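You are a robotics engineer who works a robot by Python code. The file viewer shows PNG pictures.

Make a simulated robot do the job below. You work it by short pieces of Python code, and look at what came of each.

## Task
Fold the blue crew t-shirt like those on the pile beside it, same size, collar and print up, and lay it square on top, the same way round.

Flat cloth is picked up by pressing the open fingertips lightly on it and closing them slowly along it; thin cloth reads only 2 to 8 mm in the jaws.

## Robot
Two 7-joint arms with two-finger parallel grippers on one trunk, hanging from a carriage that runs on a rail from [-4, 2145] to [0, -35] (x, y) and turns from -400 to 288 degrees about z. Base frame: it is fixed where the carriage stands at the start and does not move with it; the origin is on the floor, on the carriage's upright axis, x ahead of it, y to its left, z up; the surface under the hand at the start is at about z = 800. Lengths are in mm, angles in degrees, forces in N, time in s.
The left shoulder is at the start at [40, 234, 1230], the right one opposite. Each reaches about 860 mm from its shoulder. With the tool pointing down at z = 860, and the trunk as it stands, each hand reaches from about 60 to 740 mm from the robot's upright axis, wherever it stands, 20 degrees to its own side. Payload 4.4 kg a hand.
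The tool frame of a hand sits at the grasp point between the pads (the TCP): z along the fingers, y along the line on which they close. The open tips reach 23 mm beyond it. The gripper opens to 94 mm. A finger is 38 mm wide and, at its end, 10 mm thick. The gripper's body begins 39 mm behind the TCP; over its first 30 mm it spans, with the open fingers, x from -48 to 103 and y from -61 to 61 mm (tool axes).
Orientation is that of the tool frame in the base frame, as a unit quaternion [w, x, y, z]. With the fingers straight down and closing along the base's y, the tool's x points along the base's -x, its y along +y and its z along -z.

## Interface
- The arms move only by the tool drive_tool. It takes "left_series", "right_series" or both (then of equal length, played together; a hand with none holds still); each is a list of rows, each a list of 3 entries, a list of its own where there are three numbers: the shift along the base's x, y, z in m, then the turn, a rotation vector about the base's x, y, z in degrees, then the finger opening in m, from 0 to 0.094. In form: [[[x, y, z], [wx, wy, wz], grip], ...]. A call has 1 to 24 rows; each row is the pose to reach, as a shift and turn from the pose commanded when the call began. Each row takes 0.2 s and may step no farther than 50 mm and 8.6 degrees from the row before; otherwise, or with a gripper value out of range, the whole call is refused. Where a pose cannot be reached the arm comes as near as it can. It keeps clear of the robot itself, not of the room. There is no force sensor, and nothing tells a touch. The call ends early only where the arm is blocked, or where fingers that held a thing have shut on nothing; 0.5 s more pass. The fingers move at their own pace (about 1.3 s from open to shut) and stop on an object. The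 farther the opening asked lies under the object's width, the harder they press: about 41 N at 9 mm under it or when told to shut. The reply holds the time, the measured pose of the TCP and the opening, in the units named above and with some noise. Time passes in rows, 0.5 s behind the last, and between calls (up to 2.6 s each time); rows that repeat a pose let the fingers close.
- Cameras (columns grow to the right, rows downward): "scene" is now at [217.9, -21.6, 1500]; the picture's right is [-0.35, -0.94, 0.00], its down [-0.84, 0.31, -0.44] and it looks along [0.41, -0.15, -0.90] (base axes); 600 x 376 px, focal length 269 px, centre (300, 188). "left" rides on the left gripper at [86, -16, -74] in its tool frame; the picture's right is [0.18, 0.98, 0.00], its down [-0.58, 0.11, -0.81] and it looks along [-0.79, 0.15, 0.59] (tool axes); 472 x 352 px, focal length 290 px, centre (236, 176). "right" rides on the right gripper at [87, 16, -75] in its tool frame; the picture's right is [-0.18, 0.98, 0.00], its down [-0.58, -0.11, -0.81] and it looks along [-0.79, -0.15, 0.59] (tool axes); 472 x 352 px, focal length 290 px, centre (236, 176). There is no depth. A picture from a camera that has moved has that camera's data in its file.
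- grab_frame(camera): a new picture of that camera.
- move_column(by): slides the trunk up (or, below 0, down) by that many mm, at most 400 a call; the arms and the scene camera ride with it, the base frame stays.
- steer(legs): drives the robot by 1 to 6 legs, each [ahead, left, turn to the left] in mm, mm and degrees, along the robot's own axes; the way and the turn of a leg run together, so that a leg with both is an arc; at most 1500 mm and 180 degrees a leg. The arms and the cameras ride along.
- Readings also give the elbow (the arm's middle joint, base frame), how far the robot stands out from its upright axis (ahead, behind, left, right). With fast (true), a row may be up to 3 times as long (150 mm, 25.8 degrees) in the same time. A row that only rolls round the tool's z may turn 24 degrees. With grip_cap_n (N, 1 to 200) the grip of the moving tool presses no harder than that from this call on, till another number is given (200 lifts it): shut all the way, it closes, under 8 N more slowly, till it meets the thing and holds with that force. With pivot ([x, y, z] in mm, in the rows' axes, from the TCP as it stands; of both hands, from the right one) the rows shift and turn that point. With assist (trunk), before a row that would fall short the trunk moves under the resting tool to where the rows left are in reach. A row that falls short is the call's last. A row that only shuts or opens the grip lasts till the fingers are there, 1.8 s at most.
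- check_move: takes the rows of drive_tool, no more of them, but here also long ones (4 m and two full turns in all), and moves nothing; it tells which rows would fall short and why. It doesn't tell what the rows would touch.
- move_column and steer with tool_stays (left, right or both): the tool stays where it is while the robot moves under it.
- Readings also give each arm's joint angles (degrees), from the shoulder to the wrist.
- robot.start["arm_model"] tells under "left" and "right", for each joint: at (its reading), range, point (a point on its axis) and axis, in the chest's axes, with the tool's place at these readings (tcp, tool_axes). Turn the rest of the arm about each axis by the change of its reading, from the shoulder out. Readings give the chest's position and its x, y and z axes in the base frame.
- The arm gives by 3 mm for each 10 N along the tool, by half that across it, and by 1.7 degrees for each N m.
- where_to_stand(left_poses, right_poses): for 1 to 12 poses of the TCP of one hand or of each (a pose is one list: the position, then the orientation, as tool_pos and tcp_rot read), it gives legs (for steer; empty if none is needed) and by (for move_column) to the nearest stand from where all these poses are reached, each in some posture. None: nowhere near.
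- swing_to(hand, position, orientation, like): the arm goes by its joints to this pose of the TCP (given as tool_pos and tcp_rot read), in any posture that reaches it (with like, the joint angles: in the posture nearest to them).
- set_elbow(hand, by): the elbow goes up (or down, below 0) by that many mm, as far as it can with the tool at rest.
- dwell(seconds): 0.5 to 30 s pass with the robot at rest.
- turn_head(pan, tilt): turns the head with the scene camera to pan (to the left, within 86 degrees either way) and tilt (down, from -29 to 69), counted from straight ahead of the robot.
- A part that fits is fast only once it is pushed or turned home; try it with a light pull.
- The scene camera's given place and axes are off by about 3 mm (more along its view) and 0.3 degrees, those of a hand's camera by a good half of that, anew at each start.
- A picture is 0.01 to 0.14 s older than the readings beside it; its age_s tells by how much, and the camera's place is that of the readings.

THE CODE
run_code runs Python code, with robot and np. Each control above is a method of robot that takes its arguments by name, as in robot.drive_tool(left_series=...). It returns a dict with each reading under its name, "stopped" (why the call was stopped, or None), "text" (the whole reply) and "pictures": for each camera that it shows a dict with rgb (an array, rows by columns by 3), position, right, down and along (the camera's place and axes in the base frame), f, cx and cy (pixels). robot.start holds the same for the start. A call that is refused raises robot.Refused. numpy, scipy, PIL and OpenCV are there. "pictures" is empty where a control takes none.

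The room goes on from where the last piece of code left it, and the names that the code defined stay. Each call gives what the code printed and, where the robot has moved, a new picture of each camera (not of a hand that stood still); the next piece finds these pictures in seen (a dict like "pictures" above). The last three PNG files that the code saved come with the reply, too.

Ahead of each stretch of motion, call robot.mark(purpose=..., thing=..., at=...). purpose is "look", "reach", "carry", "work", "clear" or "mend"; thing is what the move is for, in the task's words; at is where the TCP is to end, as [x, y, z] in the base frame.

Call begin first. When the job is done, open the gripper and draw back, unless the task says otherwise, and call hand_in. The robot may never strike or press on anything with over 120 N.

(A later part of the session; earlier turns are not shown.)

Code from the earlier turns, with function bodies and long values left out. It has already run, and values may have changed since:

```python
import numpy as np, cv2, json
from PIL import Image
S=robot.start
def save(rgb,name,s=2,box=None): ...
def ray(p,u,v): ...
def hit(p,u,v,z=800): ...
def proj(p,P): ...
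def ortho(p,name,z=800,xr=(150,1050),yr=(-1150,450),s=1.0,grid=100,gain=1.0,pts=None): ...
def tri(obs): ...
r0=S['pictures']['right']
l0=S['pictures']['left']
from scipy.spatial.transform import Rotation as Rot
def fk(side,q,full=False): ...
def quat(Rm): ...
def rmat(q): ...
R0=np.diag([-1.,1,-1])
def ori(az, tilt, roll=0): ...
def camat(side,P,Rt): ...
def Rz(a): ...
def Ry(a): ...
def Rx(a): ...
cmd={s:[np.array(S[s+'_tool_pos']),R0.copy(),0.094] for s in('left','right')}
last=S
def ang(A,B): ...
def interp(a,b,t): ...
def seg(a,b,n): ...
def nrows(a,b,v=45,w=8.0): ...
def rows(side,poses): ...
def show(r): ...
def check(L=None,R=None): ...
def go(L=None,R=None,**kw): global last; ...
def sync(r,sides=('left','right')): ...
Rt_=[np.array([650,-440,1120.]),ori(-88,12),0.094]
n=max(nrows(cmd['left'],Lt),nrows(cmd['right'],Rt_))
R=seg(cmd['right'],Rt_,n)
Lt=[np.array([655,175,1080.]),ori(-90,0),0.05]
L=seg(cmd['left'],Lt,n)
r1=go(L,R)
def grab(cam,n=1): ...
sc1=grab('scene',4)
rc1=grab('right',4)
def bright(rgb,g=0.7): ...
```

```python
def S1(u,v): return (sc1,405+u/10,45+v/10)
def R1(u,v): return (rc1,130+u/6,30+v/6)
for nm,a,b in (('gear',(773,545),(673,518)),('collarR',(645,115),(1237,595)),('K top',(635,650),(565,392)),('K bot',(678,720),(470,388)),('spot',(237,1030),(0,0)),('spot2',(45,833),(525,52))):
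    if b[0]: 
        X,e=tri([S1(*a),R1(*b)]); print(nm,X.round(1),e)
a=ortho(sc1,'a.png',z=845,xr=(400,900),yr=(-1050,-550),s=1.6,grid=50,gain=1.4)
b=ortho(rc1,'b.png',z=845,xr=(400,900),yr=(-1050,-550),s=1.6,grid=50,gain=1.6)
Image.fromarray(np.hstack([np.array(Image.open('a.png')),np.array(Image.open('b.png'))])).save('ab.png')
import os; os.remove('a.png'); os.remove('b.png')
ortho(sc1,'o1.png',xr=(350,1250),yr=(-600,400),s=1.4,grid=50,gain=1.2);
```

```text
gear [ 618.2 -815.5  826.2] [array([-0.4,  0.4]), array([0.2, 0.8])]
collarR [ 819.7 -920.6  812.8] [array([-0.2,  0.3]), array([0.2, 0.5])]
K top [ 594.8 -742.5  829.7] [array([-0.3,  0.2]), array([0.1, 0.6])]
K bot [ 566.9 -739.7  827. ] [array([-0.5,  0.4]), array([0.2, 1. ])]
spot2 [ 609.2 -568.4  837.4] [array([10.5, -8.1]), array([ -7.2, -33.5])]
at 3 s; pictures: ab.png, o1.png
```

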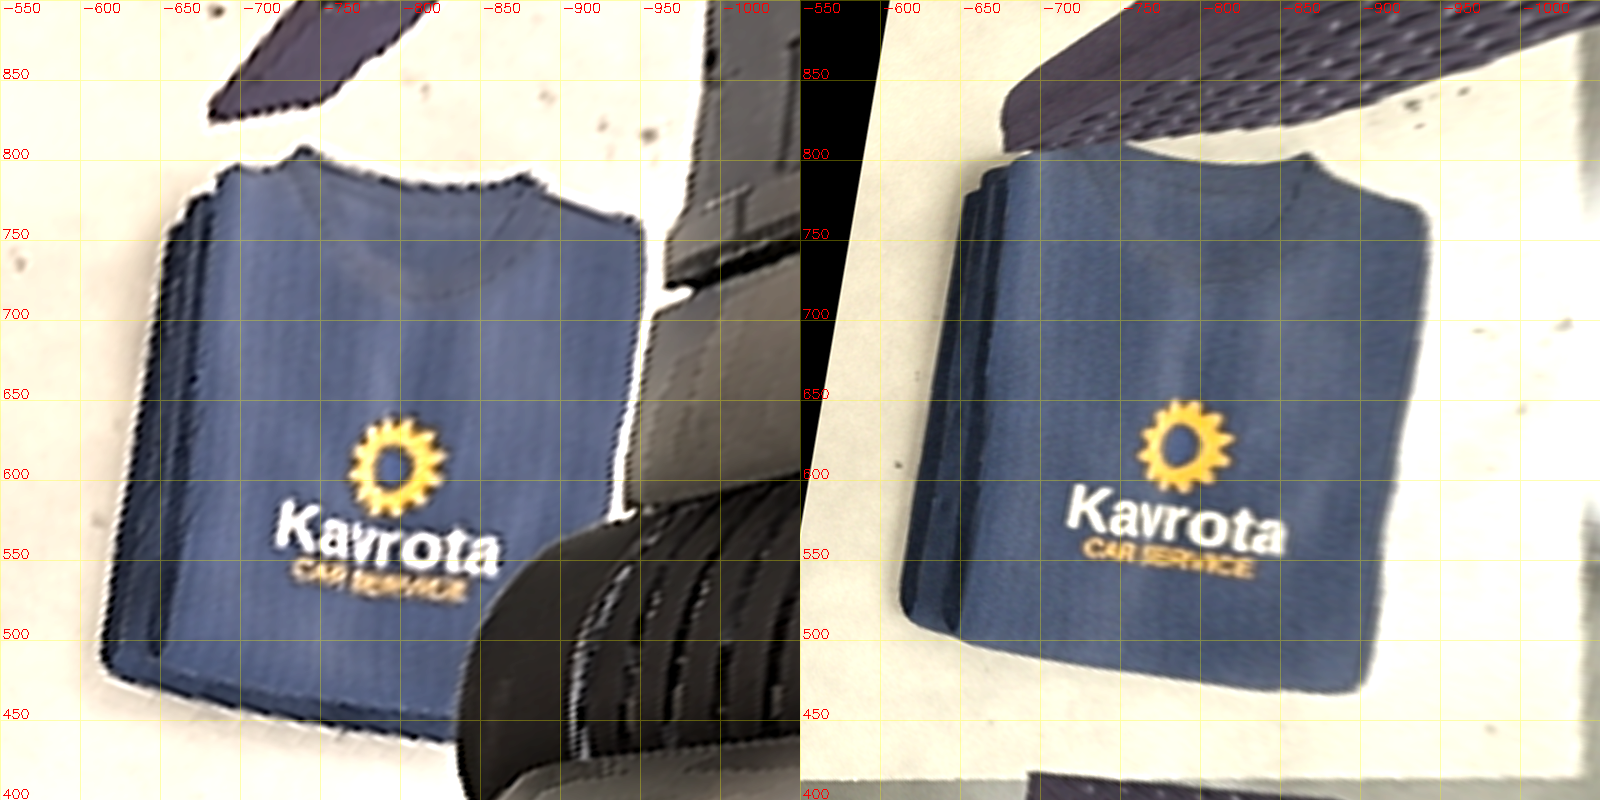

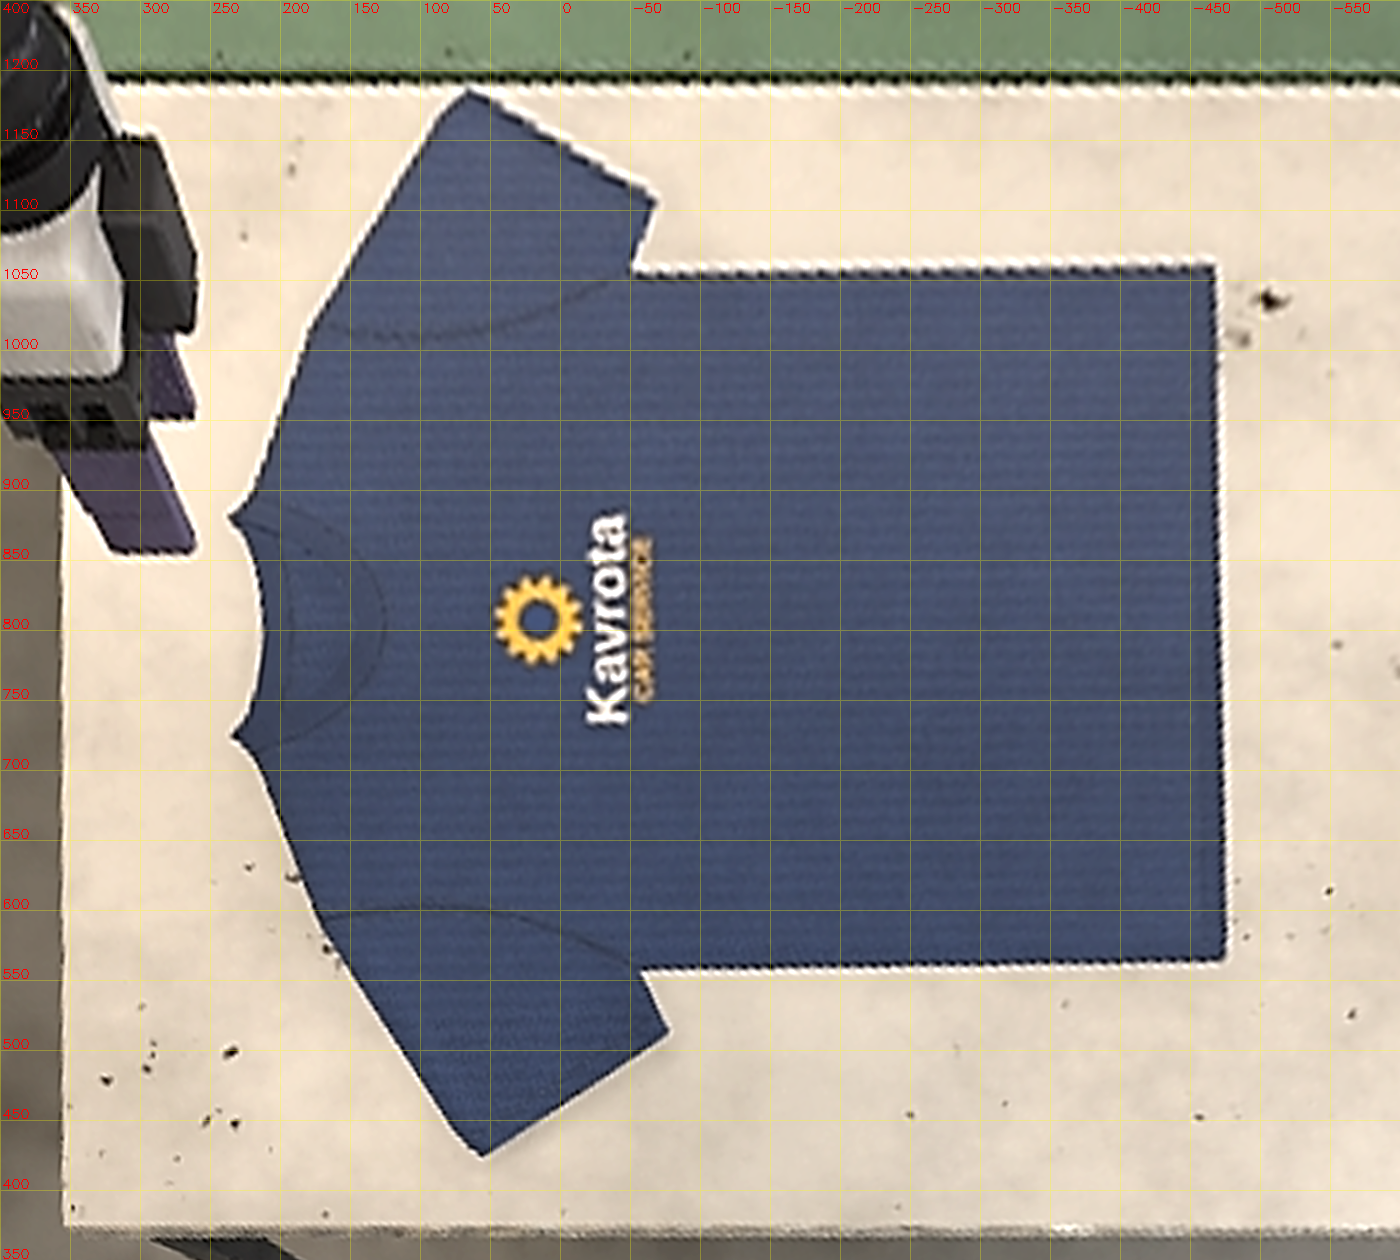

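```python
def pair(ps,name,**kw):
    ims=[]
    for p in ps:
        ortho(p,'/tmp/_t.png',**kw); ims.append(np.array(Image.open('/tmp/_t.png')))
    Image.fromarray(np.hstack(ims)).save(name)
pair([sc1,rc1],'ab.png',z=800,xr=(340,960),yr=(-1160,-520),s=1.3,grid=50,gain=1.05)
pair([sc1,rc1],'ab2.png',z=830,xr=(420,870),yr=(-1020,-600),s=2,grid=50,gain=1.2)
```

```text
at 3 s; pictures: ab.png, _t.png, ab2.png
```

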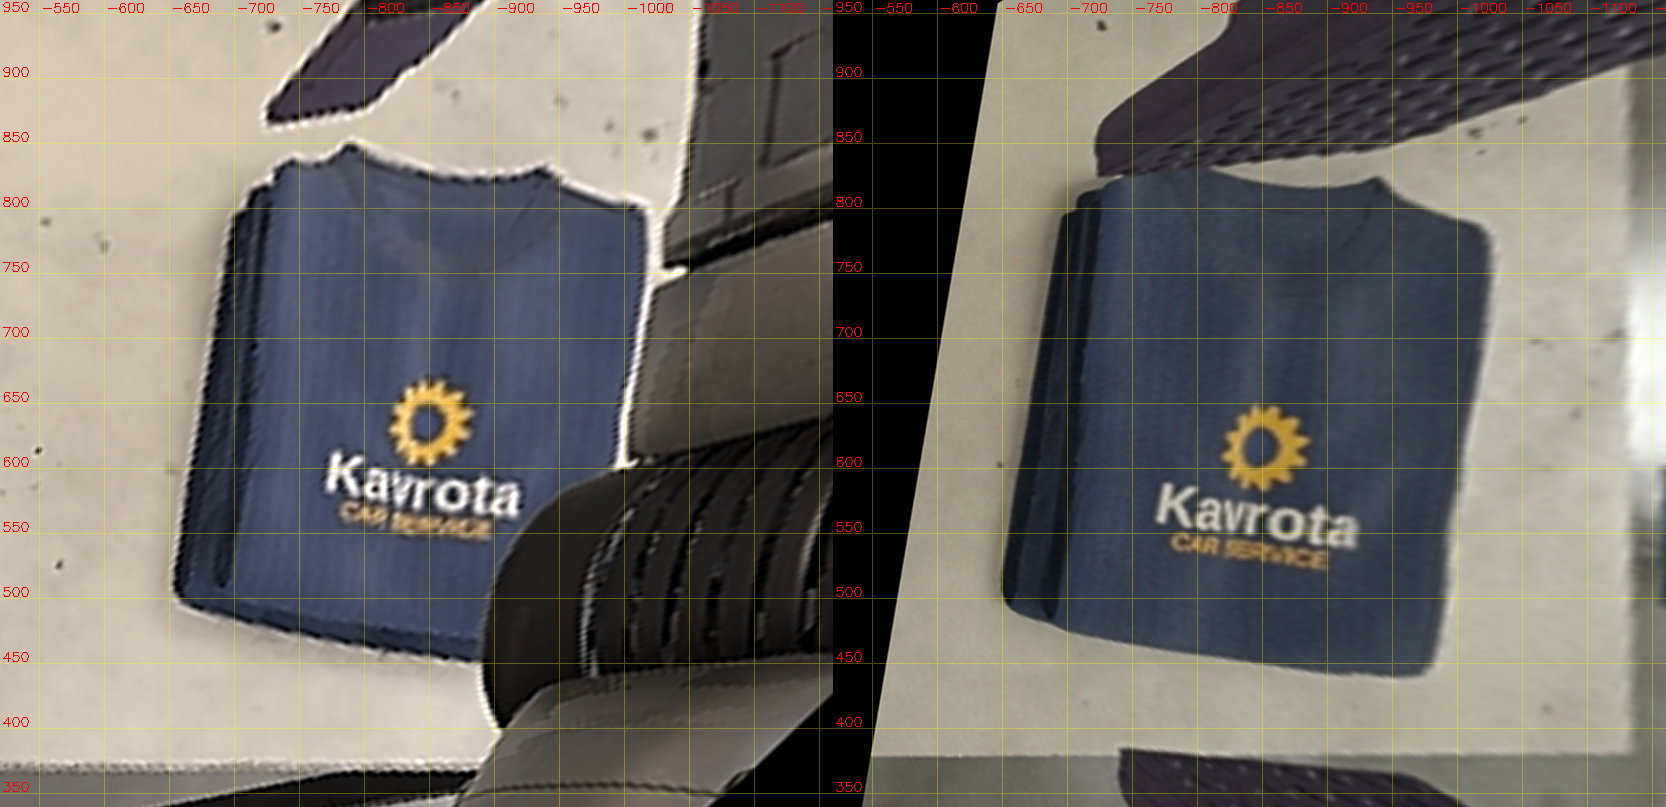

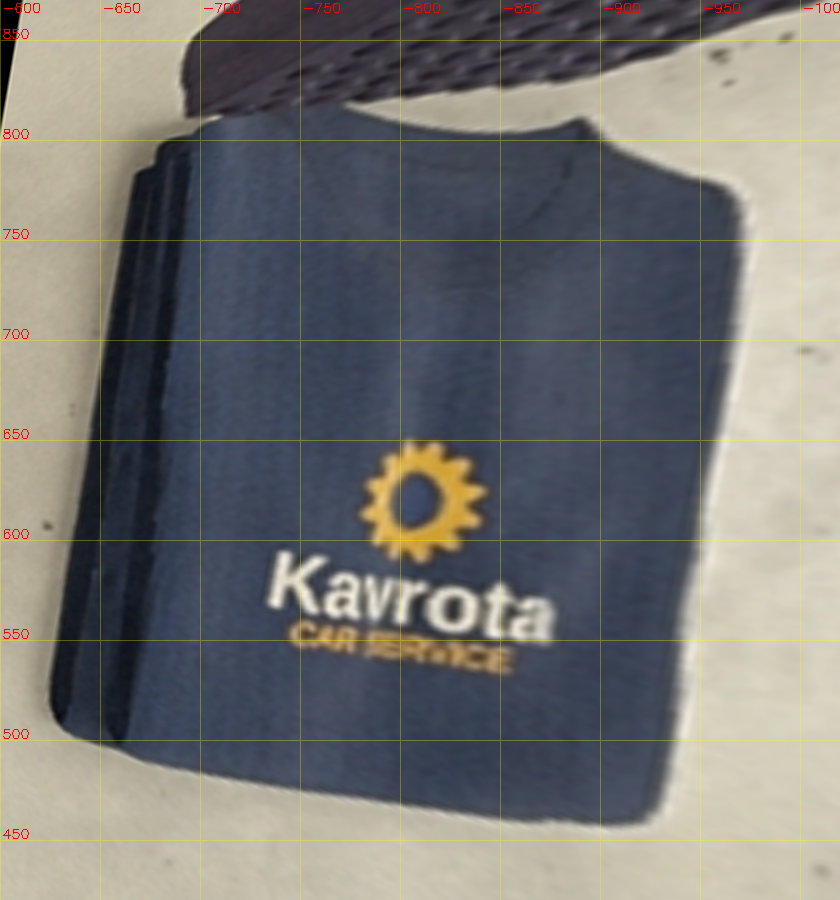

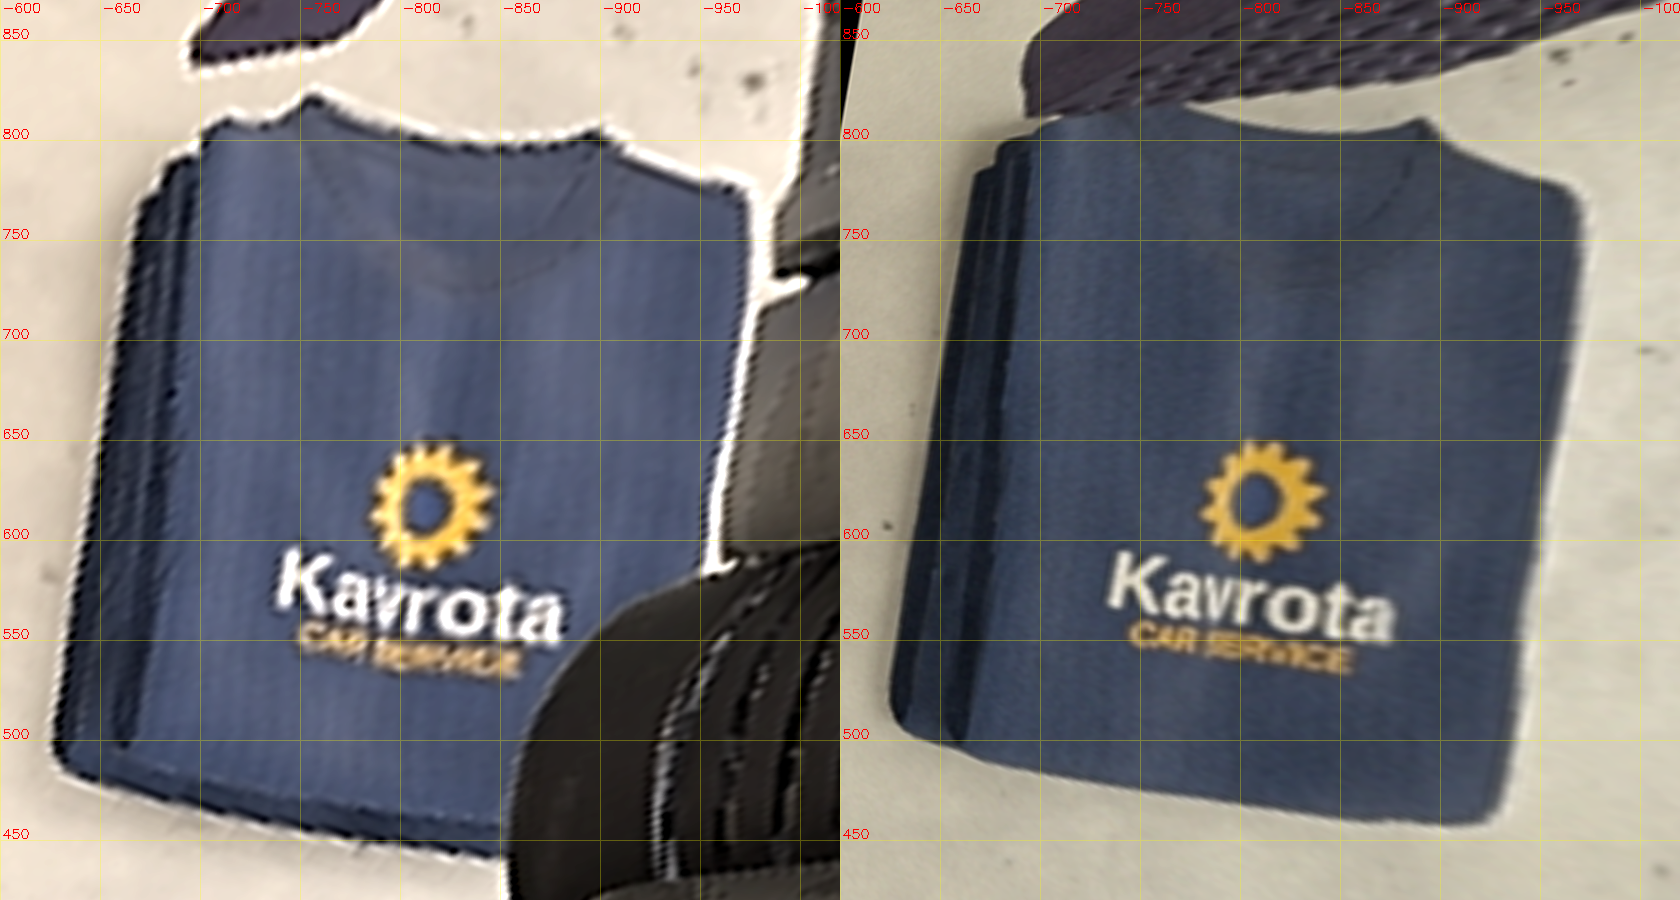

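```python
def column(by,**kw):
    global last
    z0=last['chest position'][2]
    r=robot.move_column(by=by,**kw); last=r
    st=kw.get('tool_stays')
    for s in('left','right'):
        if st in (s,'both'): continue
        cmd[s][0]=cmd[s][0]+[0,0,by]
    show(r); return r
robot.mark(purpose='reach',thing='blue crew t-shirt',at=[670,-451,822])
column(-180)
sc2=grab('scene',2); rc2=grab('right',3); lc2=grab('left',3)
Image.fromarray(np.hstack([bright(lc2['rgb']),bright(rc2['rgb'])])).resize((1888,704),Image.LANCZOS).save('h.png')
```

```text
left [655.2, 175.5, 900.7] err [0.2 0.5 0.7] rot err 0.3 grip 49.9 q [85.5, 25.1, -79.1, 67.2, 82.9, -96.8, -48.5] elb [391.0, 366.0, 1029.0]
right [650.2, -440.0, 941.1] err [0.2 0.  1.1] rot err 0.4 grip 94.1 q [85.7, 43.1, -71.7, 61.3, 67.9, -104.6, 101.6] elb [333.0, -469.0, 1038.0]
t 5.7 stopped None base [-0.8, 2.2, 0.0] chest [0.3, -0.0, 1050.4]
at 6 s; pictures: scene, right, left, h.png
```

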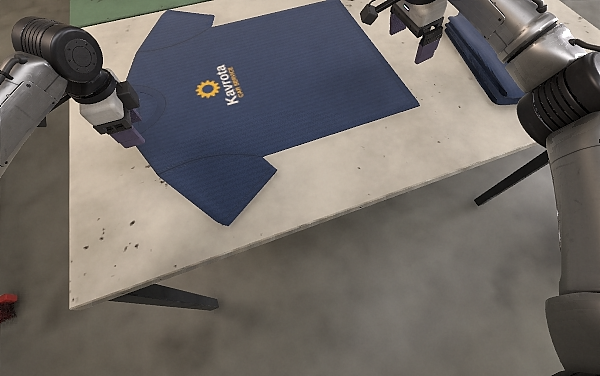

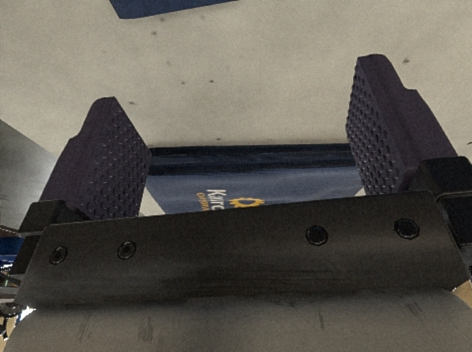

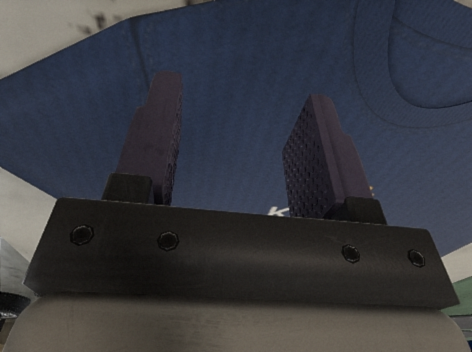

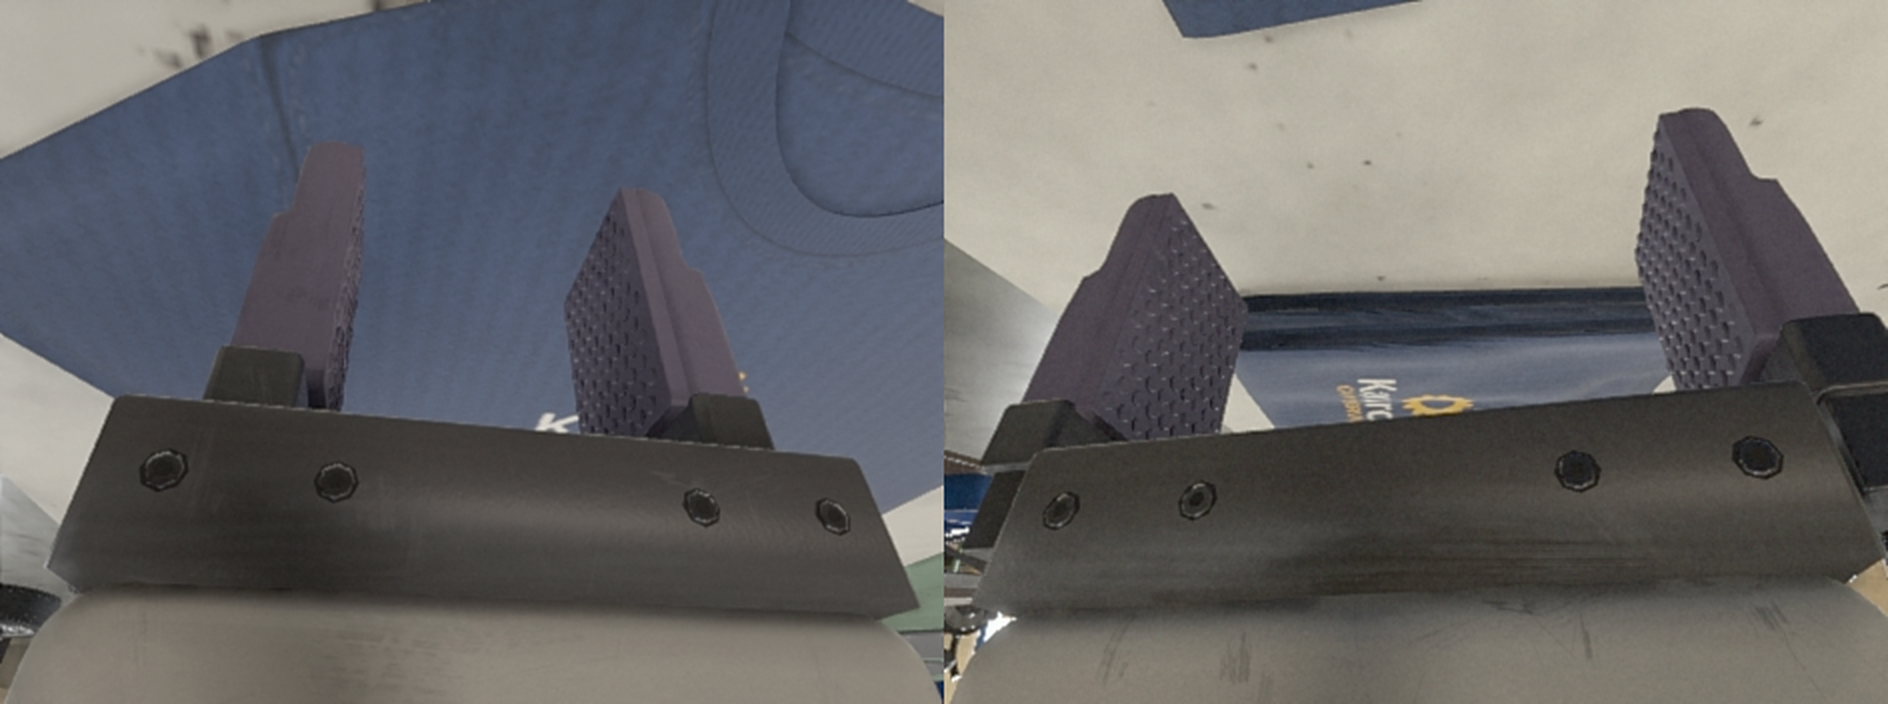

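```python
print('hem corner',tri([(r0,113.3,89),(rc2,120,19)]))
print('seam',tri([(l0,257,52),(lc2,128,18.5)]))
print('spot',tri([(rc1,130+525/6,30+52/6),(rc2,(1381-944)/2,278/2)]))
print('gear',tri([(rc1,130+673/6,30+518/6),(rc2,(1436-944)/2,408/2)]))
print('hem pts',hit(rc2,120,19,801).round(1),hit(rc2,238,0,801).round(1),'shoulder',hit(lc2,128,18.5,801).round(1),hit(lc2,215,0,801).round(1))
def O1(t): return Ry(-t)@ori(-90,0)   # closing along x, leaning outward by t
key=[(666,821,0,0),(620,1000,15,15),(540,1150,30,35),(420,1310,55,55),(345,1375,70,70),(345,1320,70,70),(450,1230,65,70),(640,1045,55,70),(790,880,50,70),(815,845,50,70),(840,860,52,70)]
L=[[np.array([x-4,174+dy,z]),O1(t),0.] for x,z,t,dy in key]
R=[[np.array([x+4,-451+dy,z]),O1(t),0.] for x,z,t,dy in key]
check(L,R);
```

```text
hem corner (array([ 563.75407974, -472.31233275,  799.02564758]), [array([-0.2,  0.1]), array([-0.2, -0.5])])
seam (array([592.45735367, 171.54677828, 803.84775478]), [array([-0.1,  0. ]), array([-0.2, -0.2])])
spot (array([ 602.27043619, -648.28809264,  799.24610623]), [array([0.1, 0. ]), array([-0.2,  0. ])])
gear (array([ 619.1681111 , -799.2807544 ,  836.03472749]), [array([-0.1,  0. ]), array([0.1, 0. ])])
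hem pts [ 564.7 -471.4  801. ] [ 651.2 -471.4  801. ] shoulder [591.8 169.9 801. ] [640.2 189.5 801. ]
every row is in reach
at 6 s; pictures: scene
```

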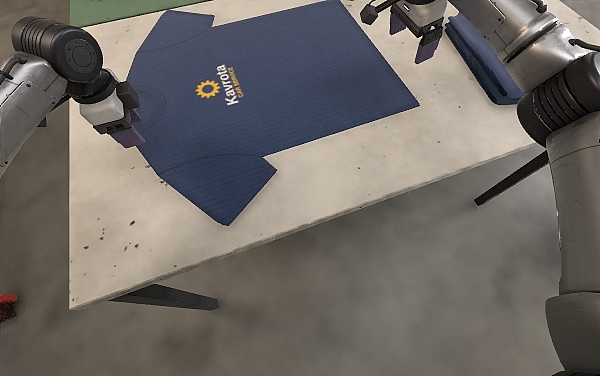

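```python
def patch(p,z,xr,yr,s=1):
    o=ortho(p,None,z=z,xr=xr,yr=yr,s=s,grid=0).astype(np.float32); return o[...,0]
def ncc(a,b): a=a-a.mean(); b=b-b.mean(); return (a*b).sum()/np.sqrt((a*a).sum()*(b*b).sum())
def sweep(pa,pb,c,hw=(35,35),zs=np.arange(810,850,1.)):
    out=[]
    for z in zs:
        X=hit(pa,*proj(pa,c),z)
        xr=(X[0]-hw[0],X[0]+hw[0]-1e-3); yr=(X[1]-hw[1],X[1]+hw[1]-1e-3)
        out.append(ncc(cv2.GaussianBlur(patch(pa,z,xr,yr),(0,0),2),cv2.GaussianBlur(patch(pb,z,xr,yr),(0,0),2)))
    i=int(np.argmax(out)); return zs[i],round(float(out[i]),3),hit(pa,*proj(pa,c),zs[i]).round(1)
for nm,c,hw in(('K',[572,-755,830],(40,25)),('av',[570,-790,830],(40,20)),('gear',[620,-797,830],(38,20)),('gearall',[620,-810,830],(38,38)),('ta',[560,-860,830],(35,25))):
    print(nm,'r1-r2',sweep(rc1,rc2,np.array(c,float),hw),'r1-s1',sweep(rc1,sc1,np.array(c,float),hw))
pair([rc1,rc2],'ab2.png',z=832,xr=(420,870),yr=(-1020,-600),s=2,grid=50,gain=1.5)
save(bright(rc2['rgb'],0.55),'r2.png',7,(135,135,365,225))
```

```text
K r1-r2 (np.float64(833.0), 0.96, array([ 572.8, -751.4,  833. ])) r1-s1 (np.float64(829.0), 0.757, array([ 571.8, -756.2,  829. ]))
av r1-r2 (np.float64(828.0), 0.923, array([ 569.5, -792.6,  828. ])) r1-s1 (np.float64(826.0), 0.708, array([ 568.9, -795.2,  826. ]))
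gear r1-r2 (np.float64(830.0), 0.954, array([ 620., -797.,  830.])) r1-s1 (np.float64(825.0), 0.838, array([ 619.4, -803.6,  825. ]))
gearall r1-r2 (np.float64(829.0), 0.88, array([ 619.9, -811.4,  829. ])) r1-s1 (np.float64(826.0), 0.839, array([ 619.5, -815.5,  826. ]))
ta r1-r2 (np.float64(812.0), 0.414, array([ 554.7, -887.2,  812. ])) r1-s1 (np.float64(828.0), 0.8, array([ 559.4, -863. ,  828. ]))
at 6 s; pictures: _t.png, ab2.png, r2.png
```

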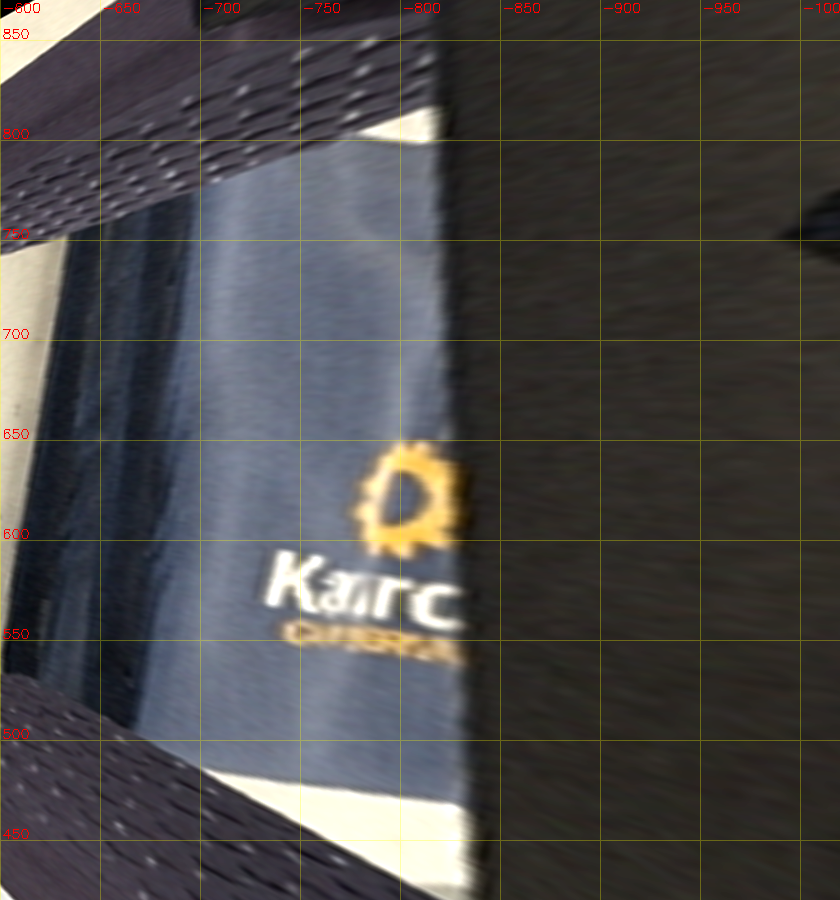

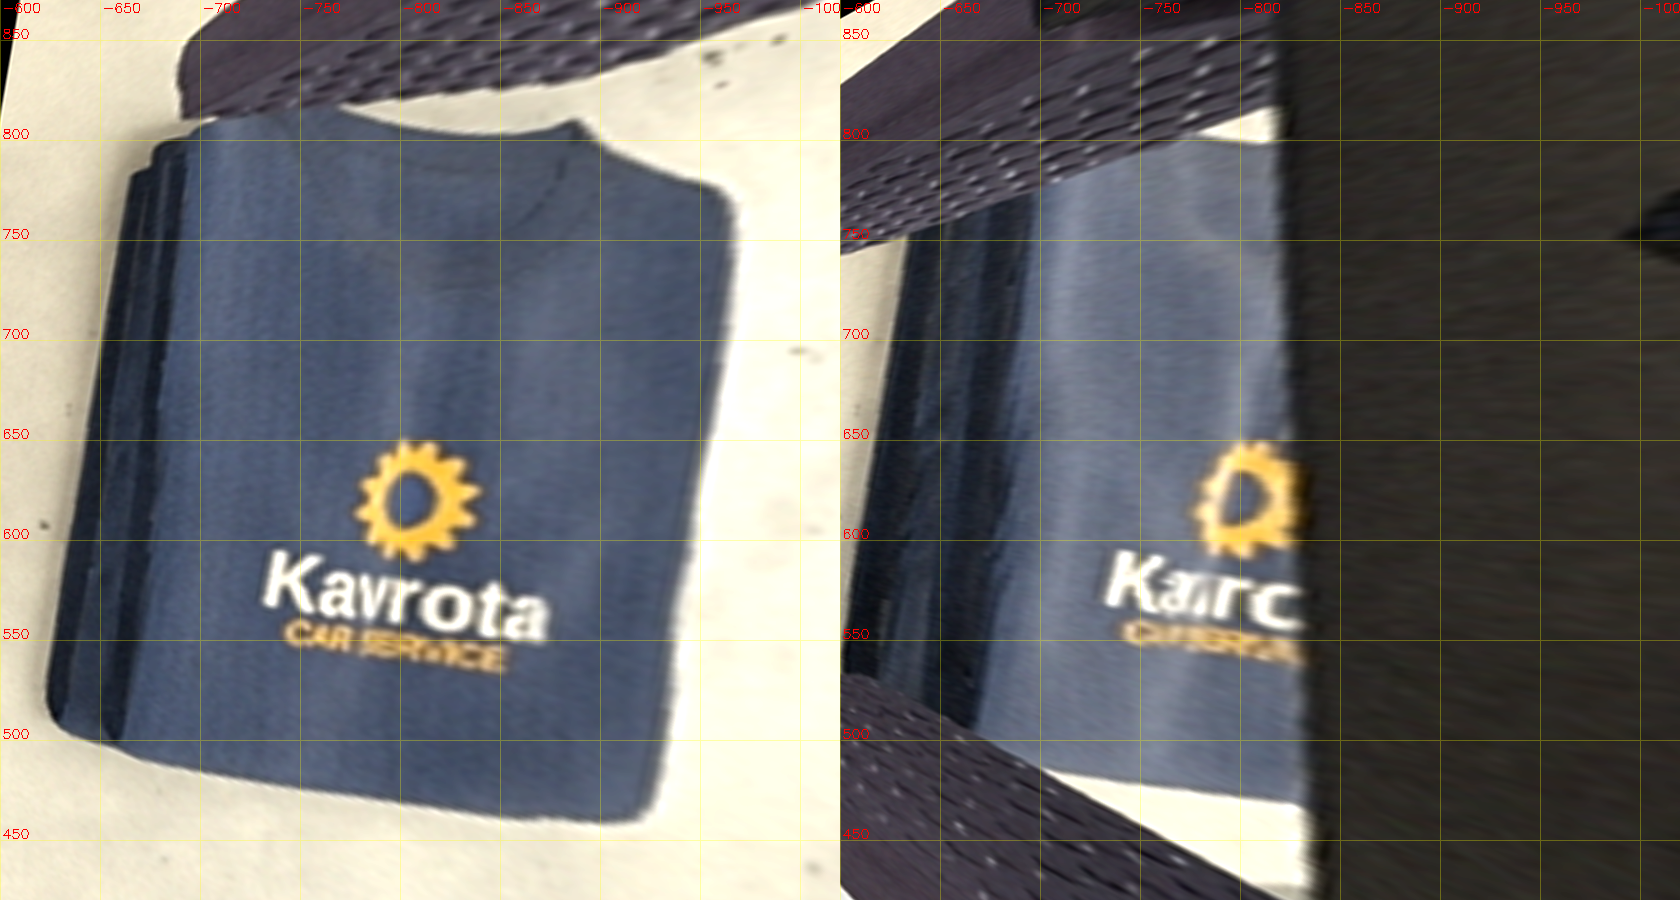

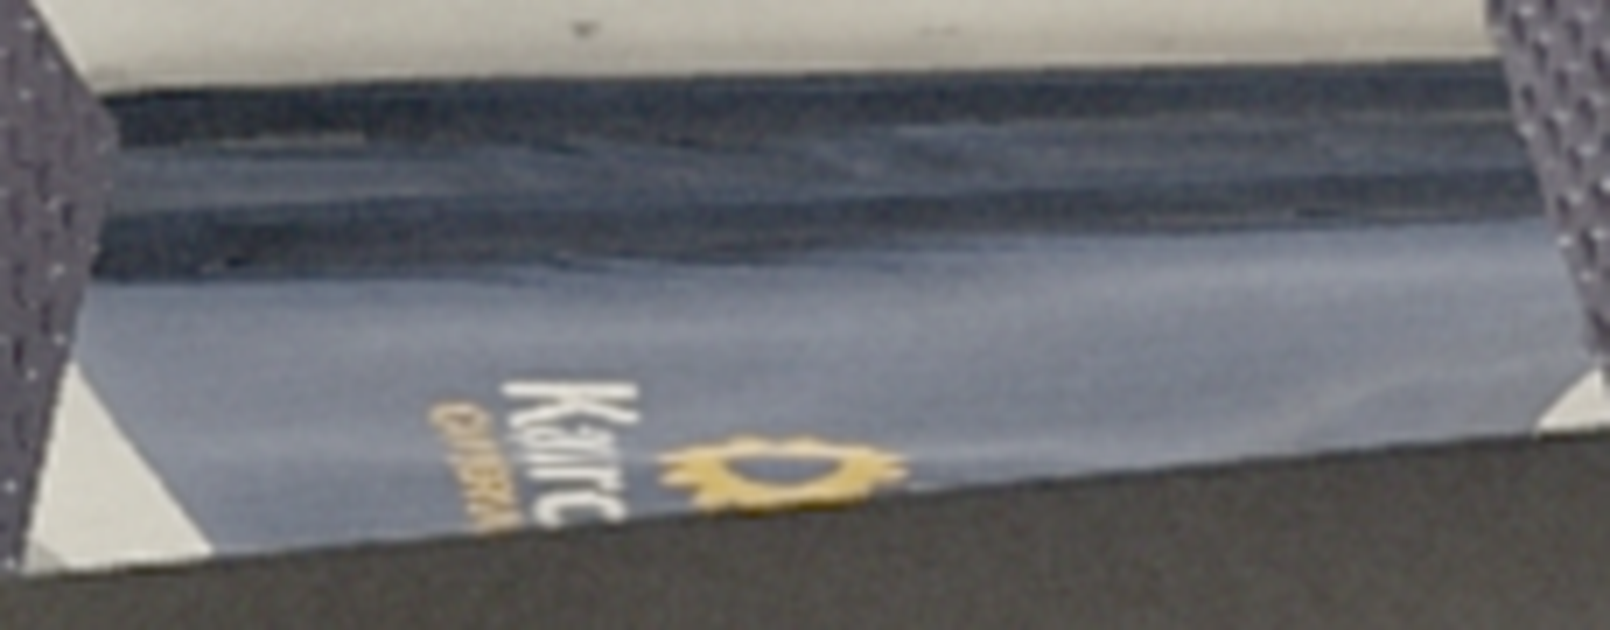

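```python
GL=np.array([663,174,821.5]); GR=np.array([671,-451,821.5])
robot.mark(purpose='reach',thing='blue crew t-shirt',at=list(GR))
def path(a,*legs):
    out=[]
    for b,n in legs:
        out+=seg(a,b,n); a=b
    return out
up=lambda P,h: np.array(P,float)+[0,0,h]
L=path(cmd['left'],([up(GL,35),O1(0),0.05],4),([up(GL,8),O1(0),0.05],2),([GL,O1(0),0.05],2))
R=path(cmd['right'],([up(GR,35),O1(0),0.05],4),([up(GR,8),O1(0),0.05],2),([GR,O1(0),0.05],2))
go(L,R);
```

```text
left [663.9, 173.5, 825.2] err [ 0.9 -0.5  3.7] rot err 0.2 grip 49.9 q [79.3, 23.4, -80.1, 63.3, 78.9, -90.5, -50.9] elb [391.0, 355.0, 990.0]
right [672.0, -451.3, 826.2] err [ 1.  -0.3  4.7] rot err 0.3 grip 50.1 q [75.5, 38.7, -66.4, 45.7, 71.8, -92.0, 94.2] elb [344.0, -446.0, 985.0]
t 7.6 stopped None base [-0.8, 2.2, 0.0] chest [0.9, -0.2, 1050.8]
at 8 s; pictures: scene, right, left
```

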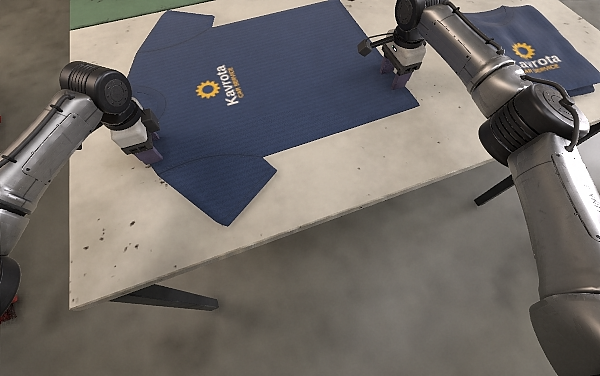

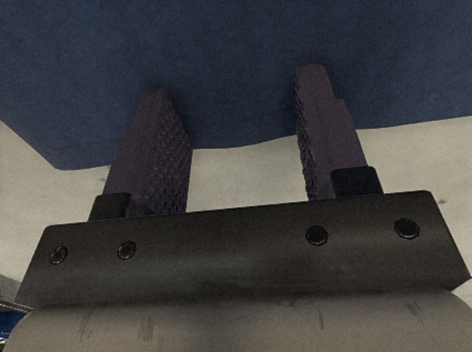

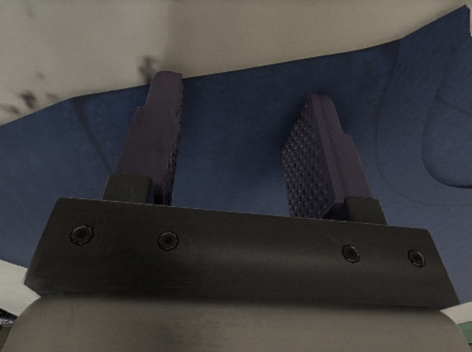

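```python
robot.mark(purpose='work',thing='blue crew t-shirt',at=list(up(GR,1.5)))
L=path(cmd['left'],([up(GL,1),O1(0),0.0],8),([up(GL,1),O1(0),0.0],1))
R=path(cmd['right'],([up(GR,1.5),O1(0),0.0],8),([up(GR,1.5),O1(0),0.0],1))
go(L,R);
def hands(name='h.png',g=0.6):
    a=grab('left',2); b=grab('right',2)
    Image.fromarray(np.hstack([bright(a['rgb'],g),bright(b['rgb'],g)])).resize((1888,704),Image.LANCZOS).save(name); return a,b
hands();
```

```text
left [664.3, 173.2, 825.4] err [ 1.3 -0.8  2.9] rot err 0.5 grip 7.0 q [79.2, 23.6, -79.9, 63.6, 78.7, -90.3, -50.9] elb [390.0, 356.0, 989.0]
right [672.5, -451.1, 826.3] err [ 1.5 -0.1  3.3] rot err 0.2 grip 8.2 q [75.5, 38.5, -66.2, 45.3, 71.8, -92.2, 93.9] elb [344.0, -445.0, 985.0]
t 17.8 stopped None base [-0.8, 2.2, 0.0] chest [1.0, -0.3, 1050.4]
at 18 s; pictures: scene, right, left, h.png
```

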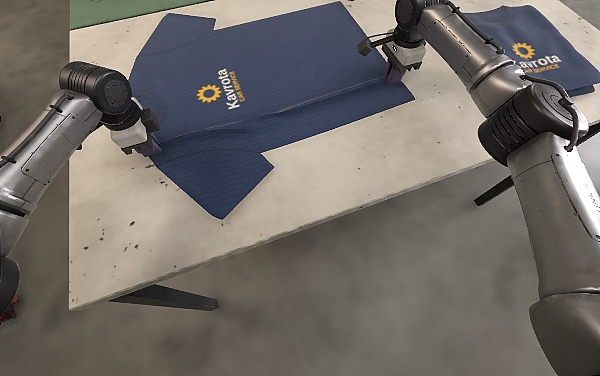

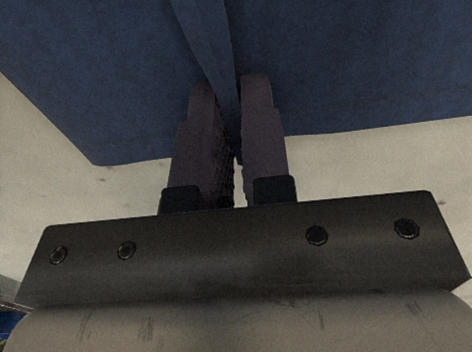

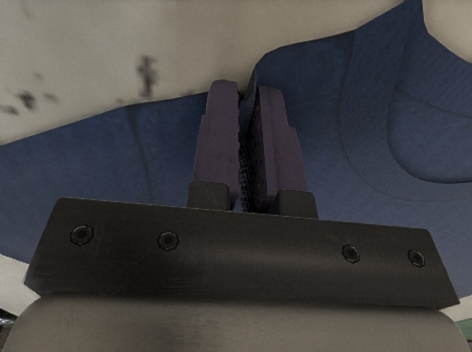

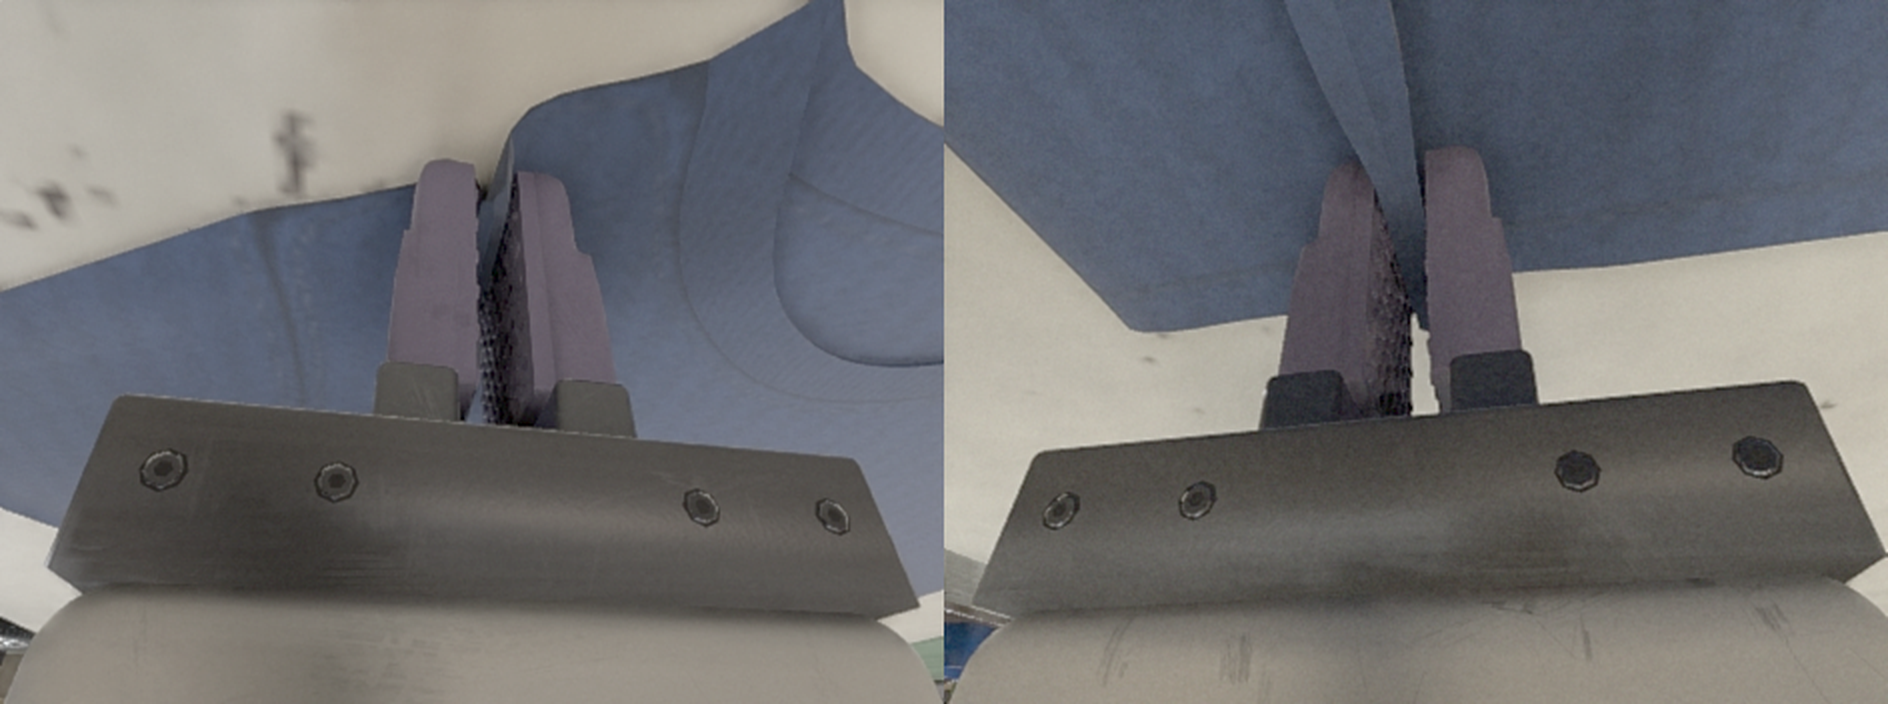

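```python
from scipy.interpolate import PchipInterpolator
def curve(keys,n,ease=True):
    K=np.array(keys,float); d=np.r_[0,np.cumsum(np.linalg.norm(np.diff(K[:,:2],axis=0),axis=1))]
    f=PchipInterpolator(d,K)
    w=np.ones(n)
    if ease:
        w[0]=0.4; w[1]=0.75; w[-1]=0.4; w[-2]=0.75
    s=np.cumsum(w)/w.sum()*d[-1]
    return f(s)
def both(C,g=0.):
    L=[[np.array([x-4,174+dy+st,z]),O1(t),g] for x,z,t,dy,st in C]
    R=[[np.array([x+4,-451+dy-st,z]),O1(t),g] for x,z,t,dy,st in C]
    return L,R
C=curve([(667,823,0,0,0),(660,900,3,2,2),(620,1030,18,15,3),(540,1170,35,35,3),(440,1290,55,55,3)],15)
L,R=both(C)
robot.mark(purpose='work',thing='blue crew t-shirt',at=list(R[-1][0]))
go(L,R); hands();
```

```text
left [435.3, 232.1, 1290.0] err [-0.7  0.1  0. ] rot err 0.3 grip 3.4 q [121.1, 49.2, -63.7, 116.3, 79.5, -103.6, -27.9] elb [261.0, 499.0, 1199.0]
right [444.0, -398.9, 1289.8] err [ 0.   0.1 -0.2] rot err 0.5 grip 3.5 q [106.6, 64.8, -46.2, 108.6, 77.9, -102.7, 126.2] elb [206.0, -563.9, 1122.0]
t 21.3 stopped None base [-0.8, 2.2, 0.0] chest [-0.2, 0.0, 1050.0]
at 21 s; pictures: scene, right, left, h.png
```

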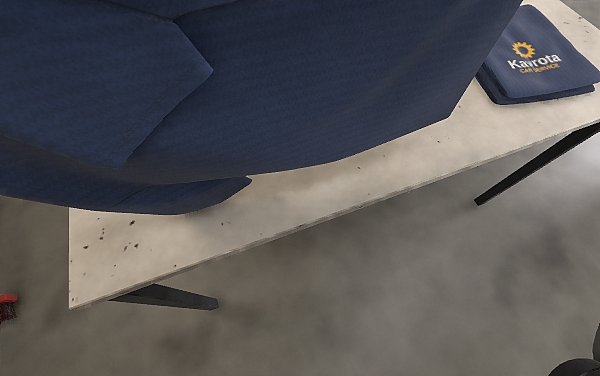

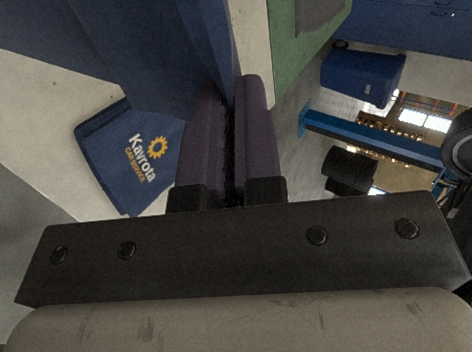

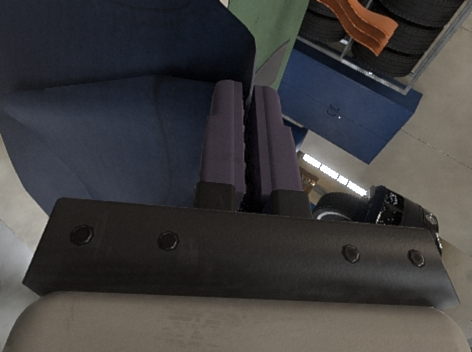

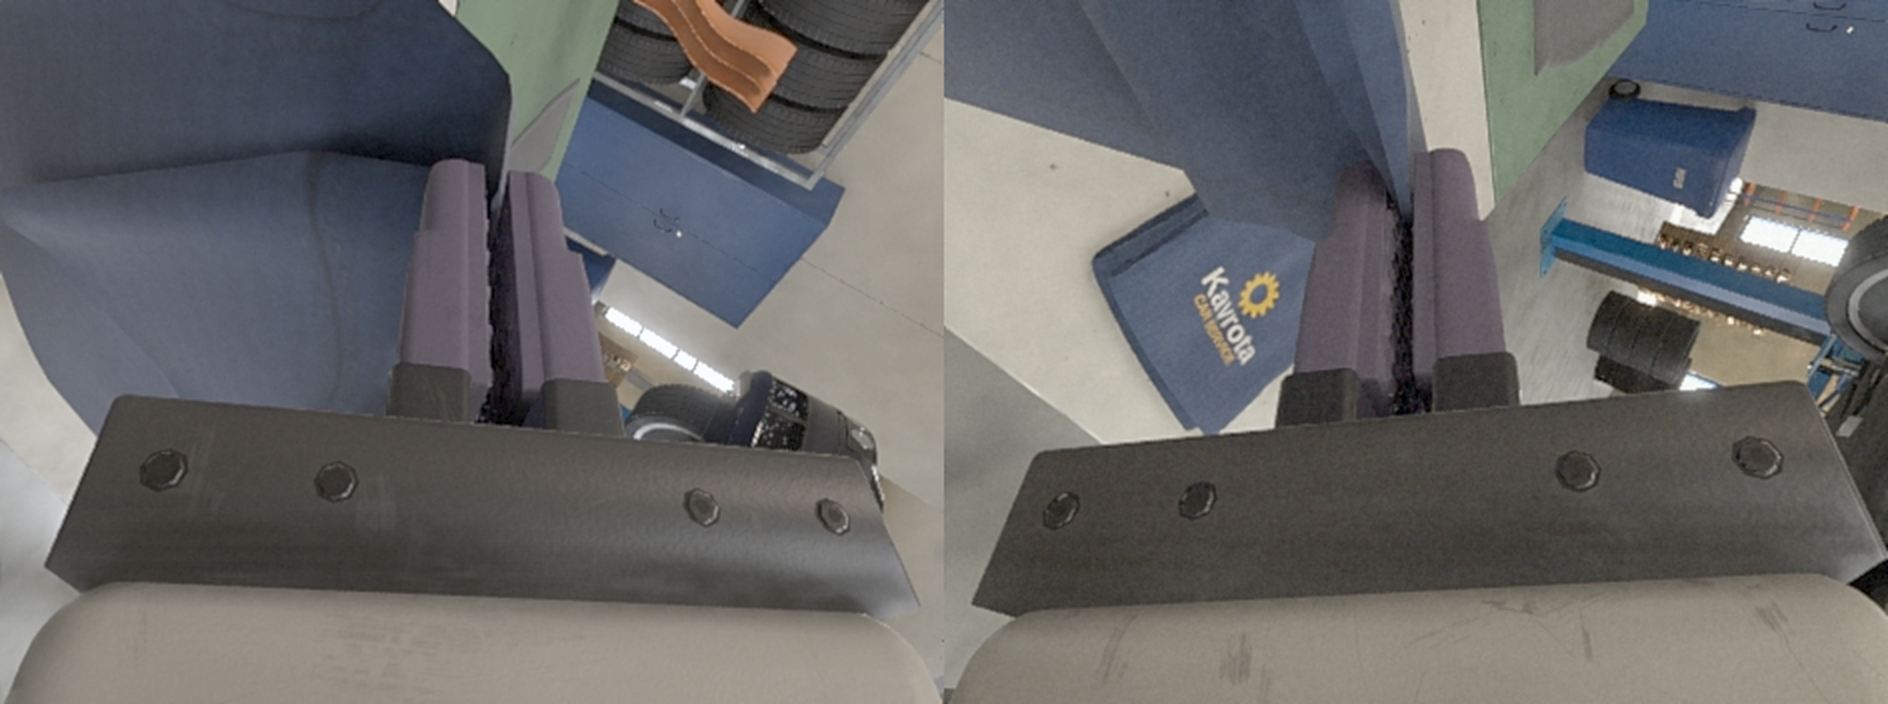

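```python
sc3=grab('scene',3); rc3=grab('right',3); save(bright(sc3['rgb'],0.55),'s.png',3)
for nm,(u,v) in dict(sl1=(252,180),sl2=(180,214),sl3=(68,207)).items(): print(nm,hit(sc3,u,v,802).round())
print('hem corner',hit(sc3,449,118,890).round())
pair([sc3,rc3],'ab2.png',z=828,xr=(420,870),yr=(-1020,-600),s=2,grid=50,gain=1.3)
```

```text
sl1 [508. -19. 802.]
sl2 [484. 141. 802.]
sl3 [581. 356. 802.]
hem corner [ 456. -434.  890.]
at 24 s; pictures: s.png, _t.png, ab2.png
```

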